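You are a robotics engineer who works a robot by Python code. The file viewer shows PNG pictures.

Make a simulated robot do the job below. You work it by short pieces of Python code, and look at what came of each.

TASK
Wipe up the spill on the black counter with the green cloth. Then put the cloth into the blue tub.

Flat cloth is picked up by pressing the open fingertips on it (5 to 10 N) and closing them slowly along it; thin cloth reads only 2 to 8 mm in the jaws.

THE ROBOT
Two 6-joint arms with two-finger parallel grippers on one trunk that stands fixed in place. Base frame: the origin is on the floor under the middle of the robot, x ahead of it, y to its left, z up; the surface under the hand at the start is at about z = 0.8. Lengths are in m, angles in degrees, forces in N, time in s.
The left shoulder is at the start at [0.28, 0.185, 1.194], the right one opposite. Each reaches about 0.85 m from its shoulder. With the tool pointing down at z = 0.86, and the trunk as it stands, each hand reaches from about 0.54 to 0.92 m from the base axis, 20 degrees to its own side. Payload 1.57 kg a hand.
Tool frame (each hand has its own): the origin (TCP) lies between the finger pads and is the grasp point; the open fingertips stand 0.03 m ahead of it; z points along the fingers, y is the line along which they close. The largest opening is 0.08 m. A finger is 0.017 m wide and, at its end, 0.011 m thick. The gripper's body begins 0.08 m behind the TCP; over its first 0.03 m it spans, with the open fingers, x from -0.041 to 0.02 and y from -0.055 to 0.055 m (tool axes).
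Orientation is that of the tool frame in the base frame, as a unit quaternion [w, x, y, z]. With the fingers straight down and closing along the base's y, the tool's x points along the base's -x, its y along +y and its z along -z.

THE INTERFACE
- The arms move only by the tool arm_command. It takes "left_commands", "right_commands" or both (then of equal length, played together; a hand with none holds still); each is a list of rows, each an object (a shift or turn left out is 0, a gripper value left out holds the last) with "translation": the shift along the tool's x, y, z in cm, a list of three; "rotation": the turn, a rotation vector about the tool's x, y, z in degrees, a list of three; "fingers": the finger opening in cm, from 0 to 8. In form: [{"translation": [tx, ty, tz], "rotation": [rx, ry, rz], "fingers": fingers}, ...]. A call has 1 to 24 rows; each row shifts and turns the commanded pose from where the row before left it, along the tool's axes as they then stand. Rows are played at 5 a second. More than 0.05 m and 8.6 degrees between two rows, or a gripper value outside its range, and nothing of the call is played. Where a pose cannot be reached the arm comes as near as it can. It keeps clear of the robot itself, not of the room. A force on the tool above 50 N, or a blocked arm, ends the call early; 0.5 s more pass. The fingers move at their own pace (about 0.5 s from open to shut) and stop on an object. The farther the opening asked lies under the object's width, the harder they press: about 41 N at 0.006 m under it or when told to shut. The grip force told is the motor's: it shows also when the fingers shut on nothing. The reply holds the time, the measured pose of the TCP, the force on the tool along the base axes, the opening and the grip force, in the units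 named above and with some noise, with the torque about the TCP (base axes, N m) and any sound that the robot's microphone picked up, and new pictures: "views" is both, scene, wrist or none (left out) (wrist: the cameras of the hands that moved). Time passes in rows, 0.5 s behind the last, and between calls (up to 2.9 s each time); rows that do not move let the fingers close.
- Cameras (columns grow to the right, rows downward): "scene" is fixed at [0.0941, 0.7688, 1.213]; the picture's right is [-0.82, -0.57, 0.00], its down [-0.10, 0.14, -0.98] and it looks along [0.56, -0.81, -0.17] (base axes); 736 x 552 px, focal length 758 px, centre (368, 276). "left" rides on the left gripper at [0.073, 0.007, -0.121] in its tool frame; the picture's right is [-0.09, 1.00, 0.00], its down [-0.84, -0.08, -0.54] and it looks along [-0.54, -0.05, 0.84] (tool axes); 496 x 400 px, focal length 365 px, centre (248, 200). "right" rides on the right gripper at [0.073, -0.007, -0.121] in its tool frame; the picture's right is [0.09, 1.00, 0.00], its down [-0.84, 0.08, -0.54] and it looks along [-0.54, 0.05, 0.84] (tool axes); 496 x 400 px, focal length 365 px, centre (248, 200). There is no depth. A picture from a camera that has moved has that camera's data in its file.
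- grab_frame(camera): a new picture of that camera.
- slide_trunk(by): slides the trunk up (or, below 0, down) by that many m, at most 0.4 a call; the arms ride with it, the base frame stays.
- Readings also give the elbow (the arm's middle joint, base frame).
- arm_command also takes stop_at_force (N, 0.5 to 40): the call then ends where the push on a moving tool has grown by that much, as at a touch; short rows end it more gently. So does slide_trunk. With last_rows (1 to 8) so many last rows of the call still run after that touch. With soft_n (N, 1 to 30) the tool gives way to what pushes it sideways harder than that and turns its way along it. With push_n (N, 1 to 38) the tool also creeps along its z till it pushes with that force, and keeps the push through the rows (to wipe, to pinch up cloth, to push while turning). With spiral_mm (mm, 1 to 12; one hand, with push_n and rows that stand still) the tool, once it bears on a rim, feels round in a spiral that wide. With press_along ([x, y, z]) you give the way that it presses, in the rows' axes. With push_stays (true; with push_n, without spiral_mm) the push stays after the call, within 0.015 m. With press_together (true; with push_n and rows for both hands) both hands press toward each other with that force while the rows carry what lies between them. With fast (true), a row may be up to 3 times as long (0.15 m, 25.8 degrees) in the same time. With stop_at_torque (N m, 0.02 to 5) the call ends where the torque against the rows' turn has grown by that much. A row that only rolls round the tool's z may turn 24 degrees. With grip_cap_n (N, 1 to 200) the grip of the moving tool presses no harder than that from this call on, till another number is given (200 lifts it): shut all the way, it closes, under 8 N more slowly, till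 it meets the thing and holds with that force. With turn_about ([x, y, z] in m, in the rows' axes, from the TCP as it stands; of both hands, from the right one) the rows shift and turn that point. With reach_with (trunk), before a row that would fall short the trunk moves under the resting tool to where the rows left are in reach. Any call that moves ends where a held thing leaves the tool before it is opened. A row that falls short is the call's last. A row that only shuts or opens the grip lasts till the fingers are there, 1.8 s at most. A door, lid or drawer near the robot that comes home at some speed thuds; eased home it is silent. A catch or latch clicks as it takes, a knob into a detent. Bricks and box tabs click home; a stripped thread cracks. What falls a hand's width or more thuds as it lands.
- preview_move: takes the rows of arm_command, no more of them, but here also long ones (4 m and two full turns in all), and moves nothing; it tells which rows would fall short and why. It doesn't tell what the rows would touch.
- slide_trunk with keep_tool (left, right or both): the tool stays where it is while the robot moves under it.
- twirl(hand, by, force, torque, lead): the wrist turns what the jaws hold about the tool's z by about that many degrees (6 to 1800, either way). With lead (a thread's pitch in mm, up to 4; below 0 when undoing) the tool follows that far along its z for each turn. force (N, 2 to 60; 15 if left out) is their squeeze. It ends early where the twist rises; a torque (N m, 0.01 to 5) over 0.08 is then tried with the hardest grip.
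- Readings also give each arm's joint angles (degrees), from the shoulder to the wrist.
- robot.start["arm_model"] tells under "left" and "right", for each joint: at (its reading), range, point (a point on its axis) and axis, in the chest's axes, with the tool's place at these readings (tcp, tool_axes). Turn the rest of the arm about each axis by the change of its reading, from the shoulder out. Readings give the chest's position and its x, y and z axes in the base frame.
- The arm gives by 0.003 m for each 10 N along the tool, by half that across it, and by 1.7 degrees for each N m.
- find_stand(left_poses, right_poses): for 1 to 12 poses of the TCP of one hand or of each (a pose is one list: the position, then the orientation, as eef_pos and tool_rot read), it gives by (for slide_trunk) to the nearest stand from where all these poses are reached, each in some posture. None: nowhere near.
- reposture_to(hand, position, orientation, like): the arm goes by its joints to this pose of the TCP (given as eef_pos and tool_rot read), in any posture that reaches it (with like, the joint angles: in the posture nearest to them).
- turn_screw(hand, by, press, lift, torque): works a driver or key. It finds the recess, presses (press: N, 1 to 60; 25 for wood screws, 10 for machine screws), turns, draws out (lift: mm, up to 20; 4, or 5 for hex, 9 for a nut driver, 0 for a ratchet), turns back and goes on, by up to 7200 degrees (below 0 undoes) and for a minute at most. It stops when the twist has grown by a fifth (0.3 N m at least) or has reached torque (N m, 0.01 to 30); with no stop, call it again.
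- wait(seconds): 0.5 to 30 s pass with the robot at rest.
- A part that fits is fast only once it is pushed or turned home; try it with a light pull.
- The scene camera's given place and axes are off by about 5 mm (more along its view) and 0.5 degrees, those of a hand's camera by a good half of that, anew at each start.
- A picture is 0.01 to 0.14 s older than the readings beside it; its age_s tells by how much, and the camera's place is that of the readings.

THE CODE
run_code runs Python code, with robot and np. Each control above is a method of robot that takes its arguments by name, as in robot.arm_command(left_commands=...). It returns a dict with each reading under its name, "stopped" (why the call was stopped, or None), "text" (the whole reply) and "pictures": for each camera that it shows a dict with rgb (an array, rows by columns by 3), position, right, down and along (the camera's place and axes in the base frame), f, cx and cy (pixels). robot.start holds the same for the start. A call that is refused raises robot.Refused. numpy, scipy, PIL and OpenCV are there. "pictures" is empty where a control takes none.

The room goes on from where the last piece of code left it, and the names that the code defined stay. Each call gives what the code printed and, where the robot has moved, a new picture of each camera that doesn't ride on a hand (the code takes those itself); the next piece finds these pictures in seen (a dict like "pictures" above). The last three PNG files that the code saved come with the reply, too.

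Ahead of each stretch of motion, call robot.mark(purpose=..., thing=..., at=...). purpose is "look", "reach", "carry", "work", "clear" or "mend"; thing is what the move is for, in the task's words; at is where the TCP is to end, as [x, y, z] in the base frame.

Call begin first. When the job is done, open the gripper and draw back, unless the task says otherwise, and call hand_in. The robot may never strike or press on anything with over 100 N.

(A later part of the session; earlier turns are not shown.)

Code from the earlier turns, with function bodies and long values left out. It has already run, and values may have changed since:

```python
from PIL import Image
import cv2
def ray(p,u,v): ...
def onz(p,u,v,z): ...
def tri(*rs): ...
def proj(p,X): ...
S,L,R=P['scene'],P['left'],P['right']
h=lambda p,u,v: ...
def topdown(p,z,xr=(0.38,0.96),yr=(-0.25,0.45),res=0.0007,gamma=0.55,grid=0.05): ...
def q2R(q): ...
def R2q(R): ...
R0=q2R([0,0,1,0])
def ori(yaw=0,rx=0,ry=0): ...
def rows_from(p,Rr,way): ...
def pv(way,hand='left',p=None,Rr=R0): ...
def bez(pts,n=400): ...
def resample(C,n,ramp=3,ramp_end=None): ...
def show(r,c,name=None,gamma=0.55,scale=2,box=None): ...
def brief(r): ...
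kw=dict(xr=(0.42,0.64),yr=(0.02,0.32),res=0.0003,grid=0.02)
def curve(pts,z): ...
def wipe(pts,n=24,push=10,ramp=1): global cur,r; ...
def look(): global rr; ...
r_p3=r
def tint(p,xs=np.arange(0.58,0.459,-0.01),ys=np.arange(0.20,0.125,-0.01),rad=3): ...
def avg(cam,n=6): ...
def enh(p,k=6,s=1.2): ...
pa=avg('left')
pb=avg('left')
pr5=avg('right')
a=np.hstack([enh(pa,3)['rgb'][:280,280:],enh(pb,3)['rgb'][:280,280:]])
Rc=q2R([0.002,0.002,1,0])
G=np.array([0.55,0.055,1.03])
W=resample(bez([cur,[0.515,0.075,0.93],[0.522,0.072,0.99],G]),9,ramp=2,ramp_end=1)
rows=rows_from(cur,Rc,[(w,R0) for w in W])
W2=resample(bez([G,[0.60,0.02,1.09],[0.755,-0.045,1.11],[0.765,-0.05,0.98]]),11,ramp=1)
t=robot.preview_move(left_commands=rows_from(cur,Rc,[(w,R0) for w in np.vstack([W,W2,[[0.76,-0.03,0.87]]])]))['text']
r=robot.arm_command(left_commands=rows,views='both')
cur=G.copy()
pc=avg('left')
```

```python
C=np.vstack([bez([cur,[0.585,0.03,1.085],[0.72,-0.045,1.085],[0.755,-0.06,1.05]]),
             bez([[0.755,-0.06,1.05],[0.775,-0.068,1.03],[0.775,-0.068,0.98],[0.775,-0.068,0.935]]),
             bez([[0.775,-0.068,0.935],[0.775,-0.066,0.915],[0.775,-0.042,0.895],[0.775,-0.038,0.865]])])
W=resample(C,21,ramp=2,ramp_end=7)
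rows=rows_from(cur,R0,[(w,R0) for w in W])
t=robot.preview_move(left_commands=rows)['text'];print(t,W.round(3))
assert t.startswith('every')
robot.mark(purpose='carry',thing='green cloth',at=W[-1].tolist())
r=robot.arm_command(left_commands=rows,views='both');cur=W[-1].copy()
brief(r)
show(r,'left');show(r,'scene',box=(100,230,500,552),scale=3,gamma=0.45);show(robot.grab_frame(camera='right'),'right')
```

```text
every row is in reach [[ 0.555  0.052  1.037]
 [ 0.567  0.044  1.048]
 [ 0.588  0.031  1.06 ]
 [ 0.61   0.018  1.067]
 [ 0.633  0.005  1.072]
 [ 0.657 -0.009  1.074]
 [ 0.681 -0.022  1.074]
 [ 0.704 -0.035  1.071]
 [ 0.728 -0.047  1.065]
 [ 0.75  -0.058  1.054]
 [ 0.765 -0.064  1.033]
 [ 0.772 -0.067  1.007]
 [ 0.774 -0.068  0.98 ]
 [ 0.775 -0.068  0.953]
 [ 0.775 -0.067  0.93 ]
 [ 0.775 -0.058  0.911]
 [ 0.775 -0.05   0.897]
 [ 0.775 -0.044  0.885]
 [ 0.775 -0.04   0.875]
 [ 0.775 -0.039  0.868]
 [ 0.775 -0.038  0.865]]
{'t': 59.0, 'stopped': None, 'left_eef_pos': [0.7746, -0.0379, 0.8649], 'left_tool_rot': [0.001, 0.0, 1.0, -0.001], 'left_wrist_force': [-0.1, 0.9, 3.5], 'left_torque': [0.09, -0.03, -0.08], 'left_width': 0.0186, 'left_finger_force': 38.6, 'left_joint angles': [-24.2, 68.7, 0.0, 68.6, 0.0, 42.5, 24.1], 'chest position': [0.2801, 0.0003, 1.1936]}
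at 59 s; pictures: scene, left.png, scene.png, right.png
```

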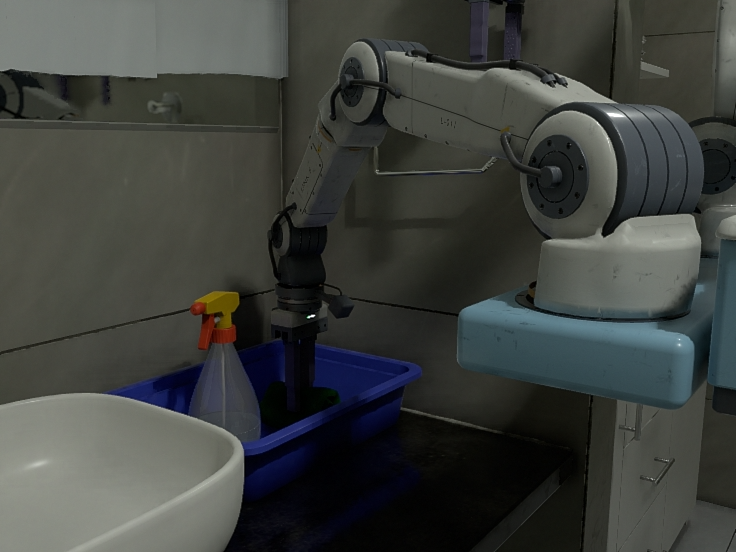

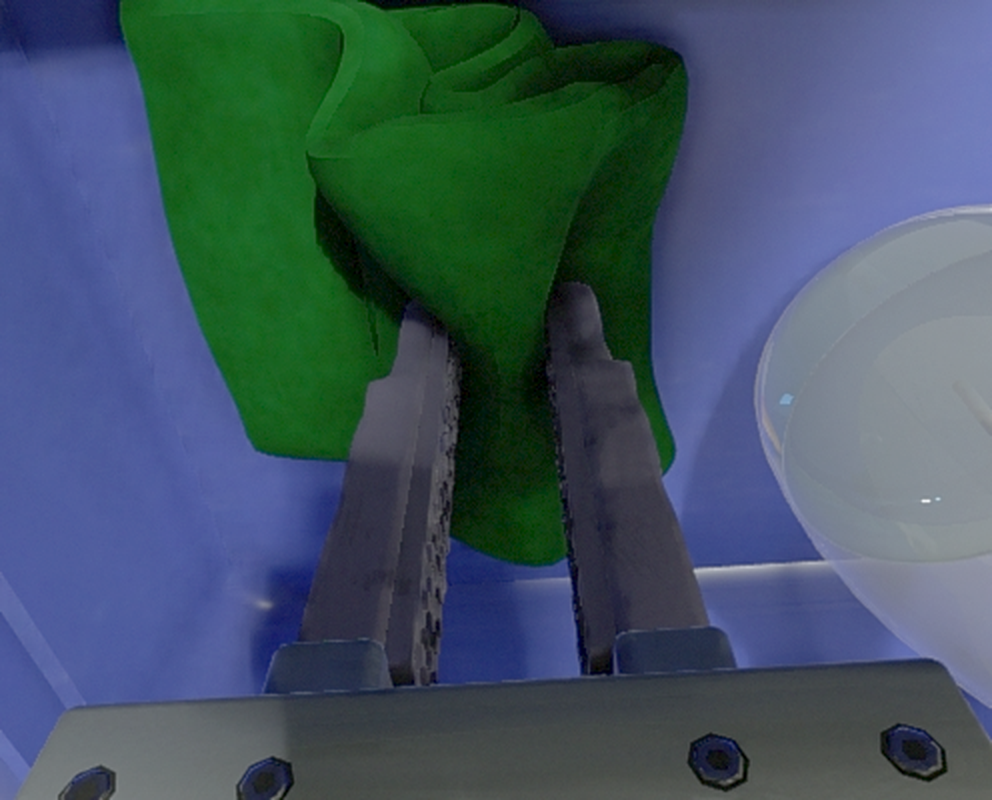

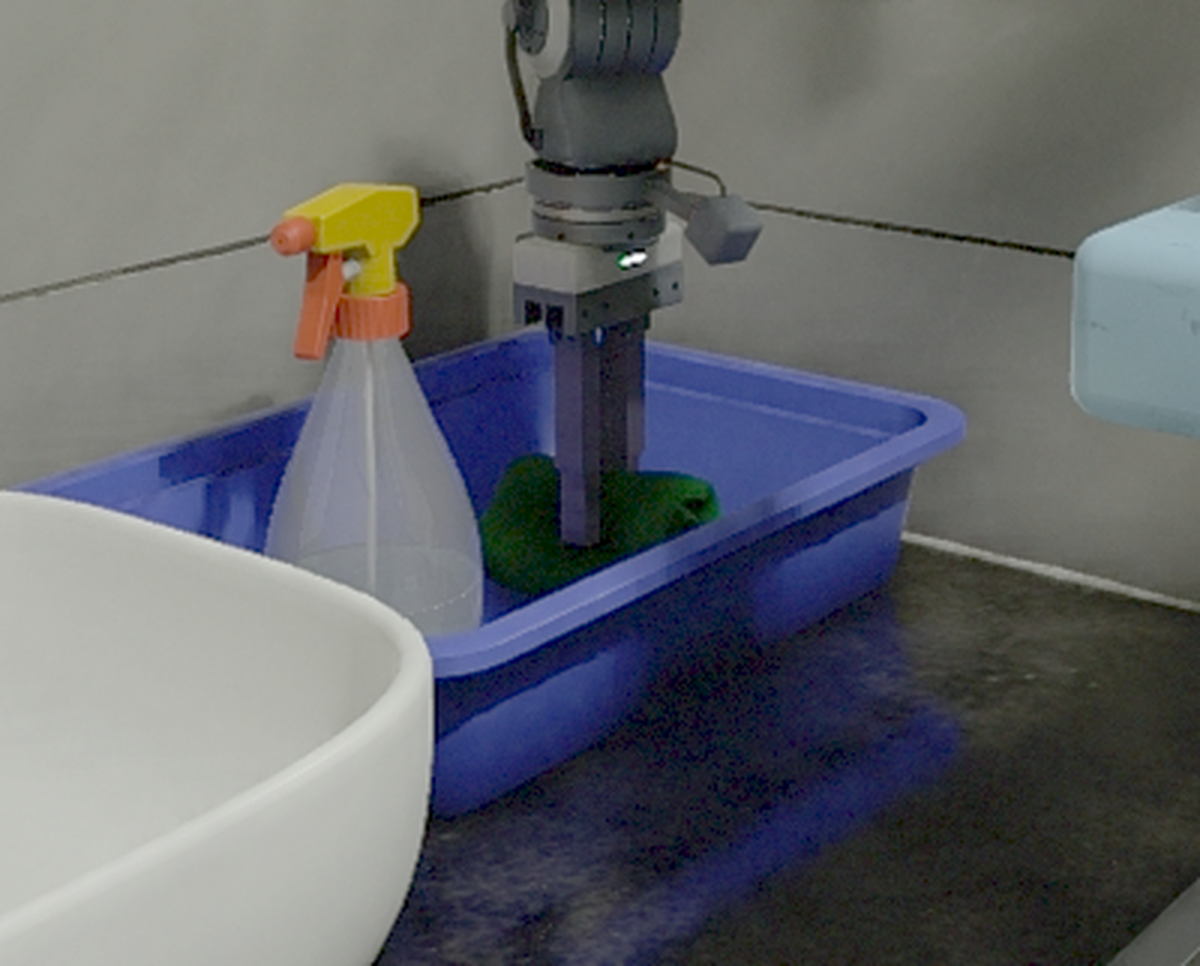

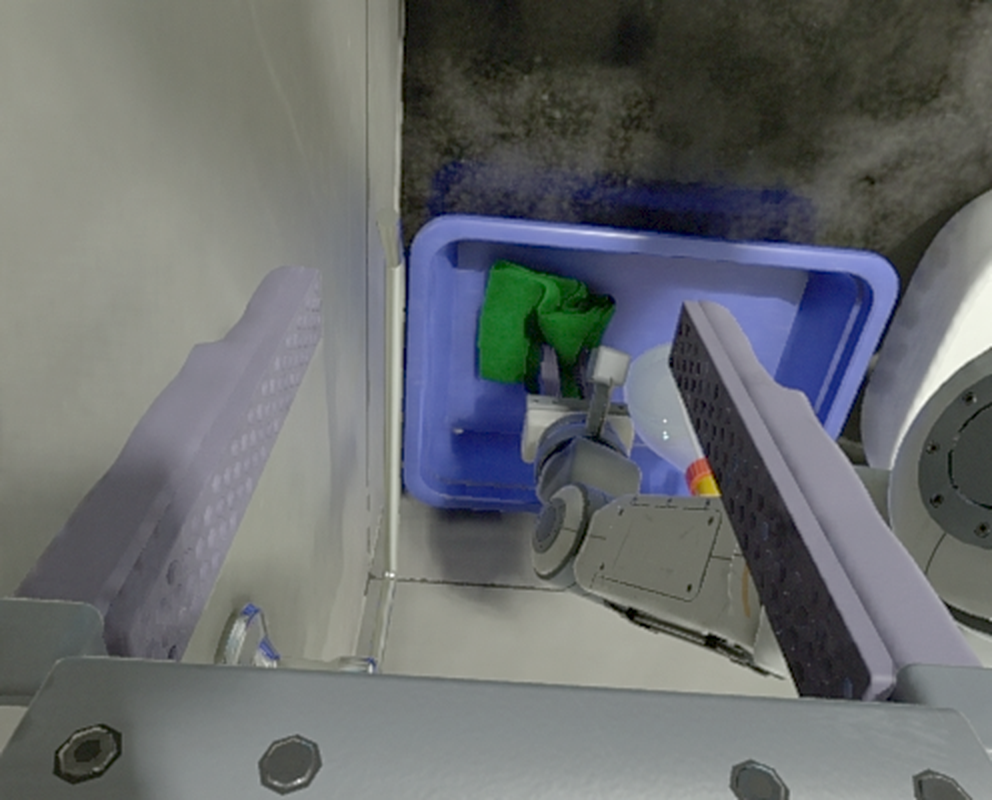

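```python
G=np.array([0.66,0.02,1.08])
W=resample(bez([cur,[0.775,-0.04,1.0],[0.76,-0.04,1.06],G]),11,ramp=3,ramp_end=2)
way=[(cur,R0,3.5),(cur+[0,0,0.002],R0,5.0)]+[(w,R0,min(8,6+i)) for i,w in enumerate(W)]
rows=rows_from(cur,R0,way)
t=robot.preview_move(left_commands=rows)['text'];print(t)
assert t.startswith('every')
robot.mark(purpose='clear',thing='green cloth',at=G.tolist())
r=robot.arm_command(left_commands=rows,views='both');cur=G.copy()
brief(r)
pf=avg('right')
show(r,'left');show({'s':pf},'s','right')
a=np.vstack([enh(R,3,0.7)['rgb'][:110,200:],enh(pf,3,0.7)['rgb'][:110,200:]])
Image.fromarray((255*(a/255)**0.55).astype(np.uint8)).resize((a.shape[1]*4,a.shape[0]*4),Image.BICUBIC).save('e1.png')
```

```text
every row is in reach
{'t': 62.5, 'stopped': None, 'left_eef_pos': [0.6606, 0.0206, 1.078], 'left_tool_rot': [0.003, 0.001, 1.0, 0.0], 'left_wrist_force': [0.0, 0.2, 0.0], 'left_torque': [0.0, 0.0, 0.01], 'left_width': 0.08, 'left_finger_force': 0.1, 'left_joint angles': [-23.5, 25.9, 0.0, 106.8, -0.1, 47.0, 23.5], 'chest position': [0.2802, 0.0003, 1.1935]}
at 63 s; pictures: scene, left.png, right.png, e1.png
```

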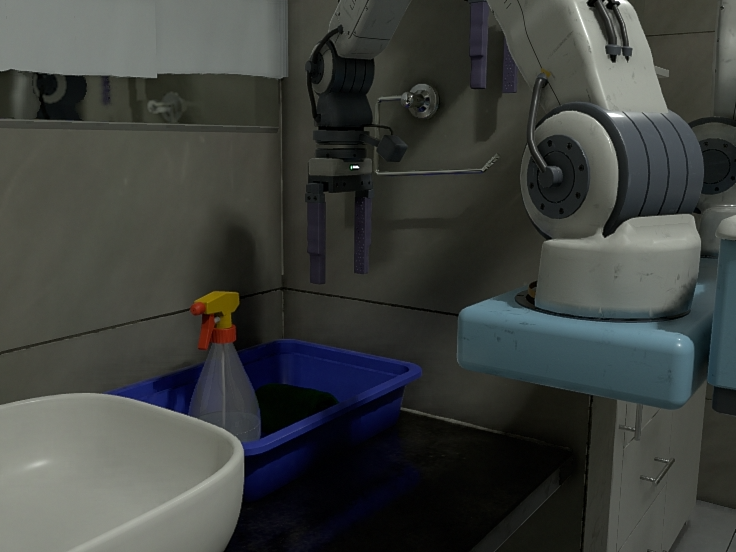

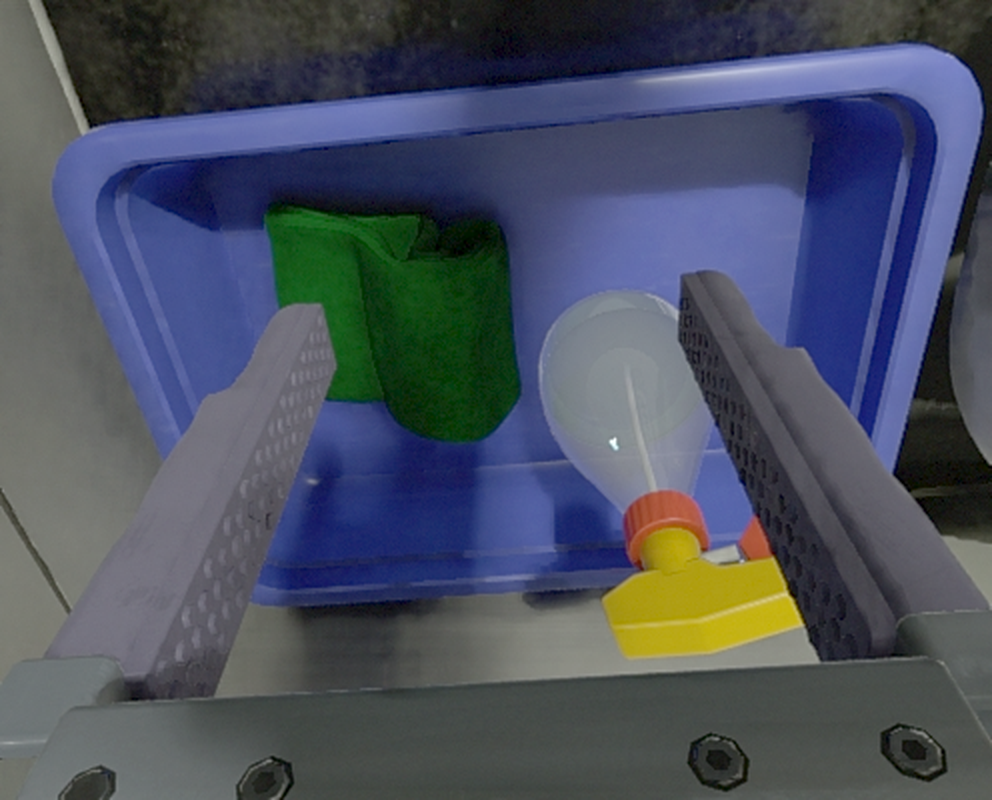

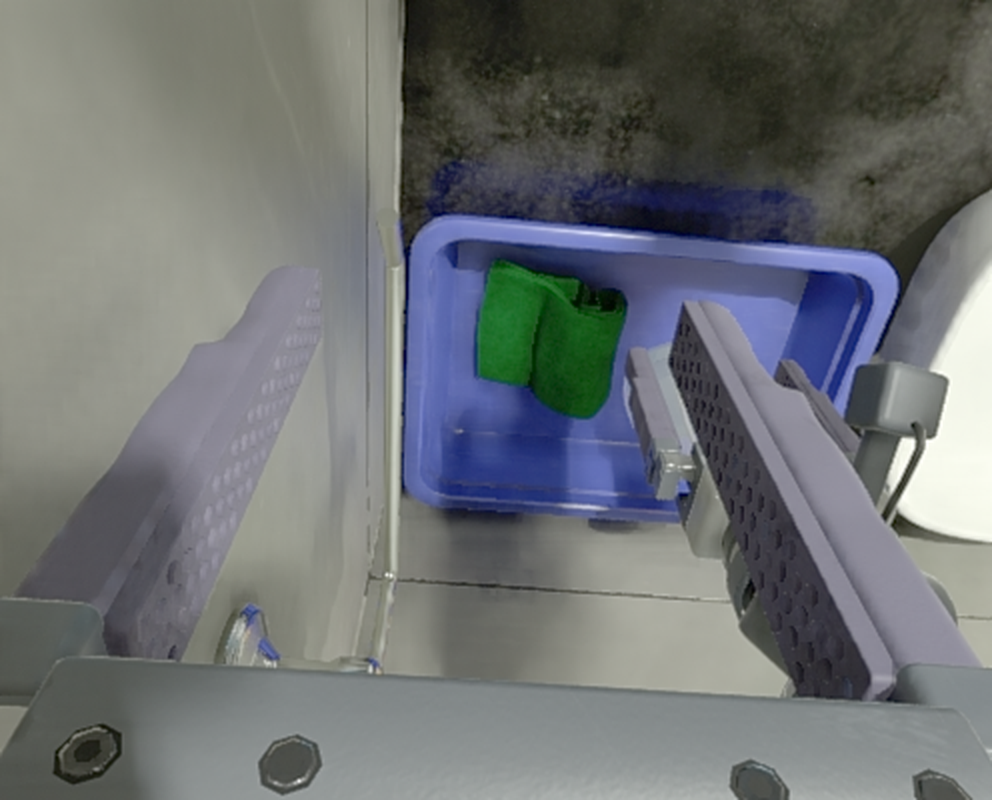

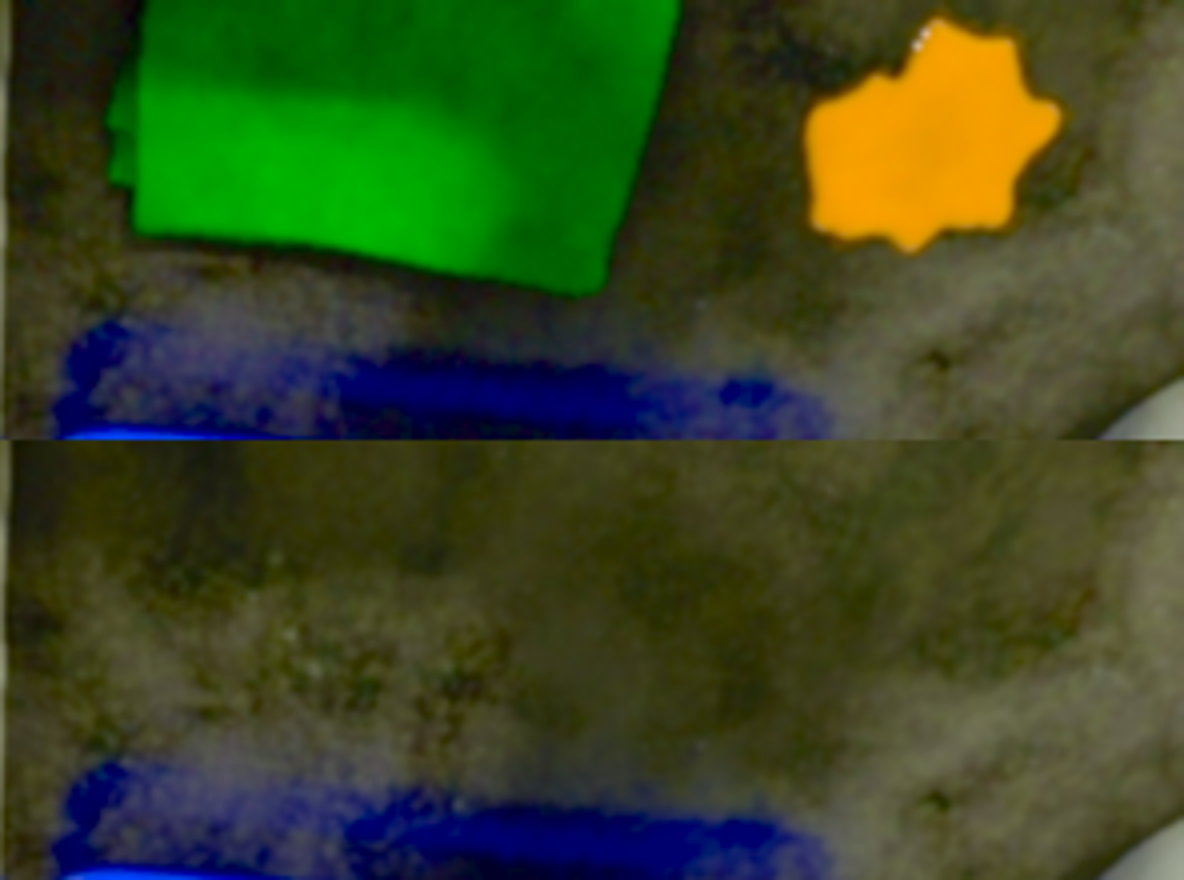

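Request:
hand_in()

```text
Handed in.
```

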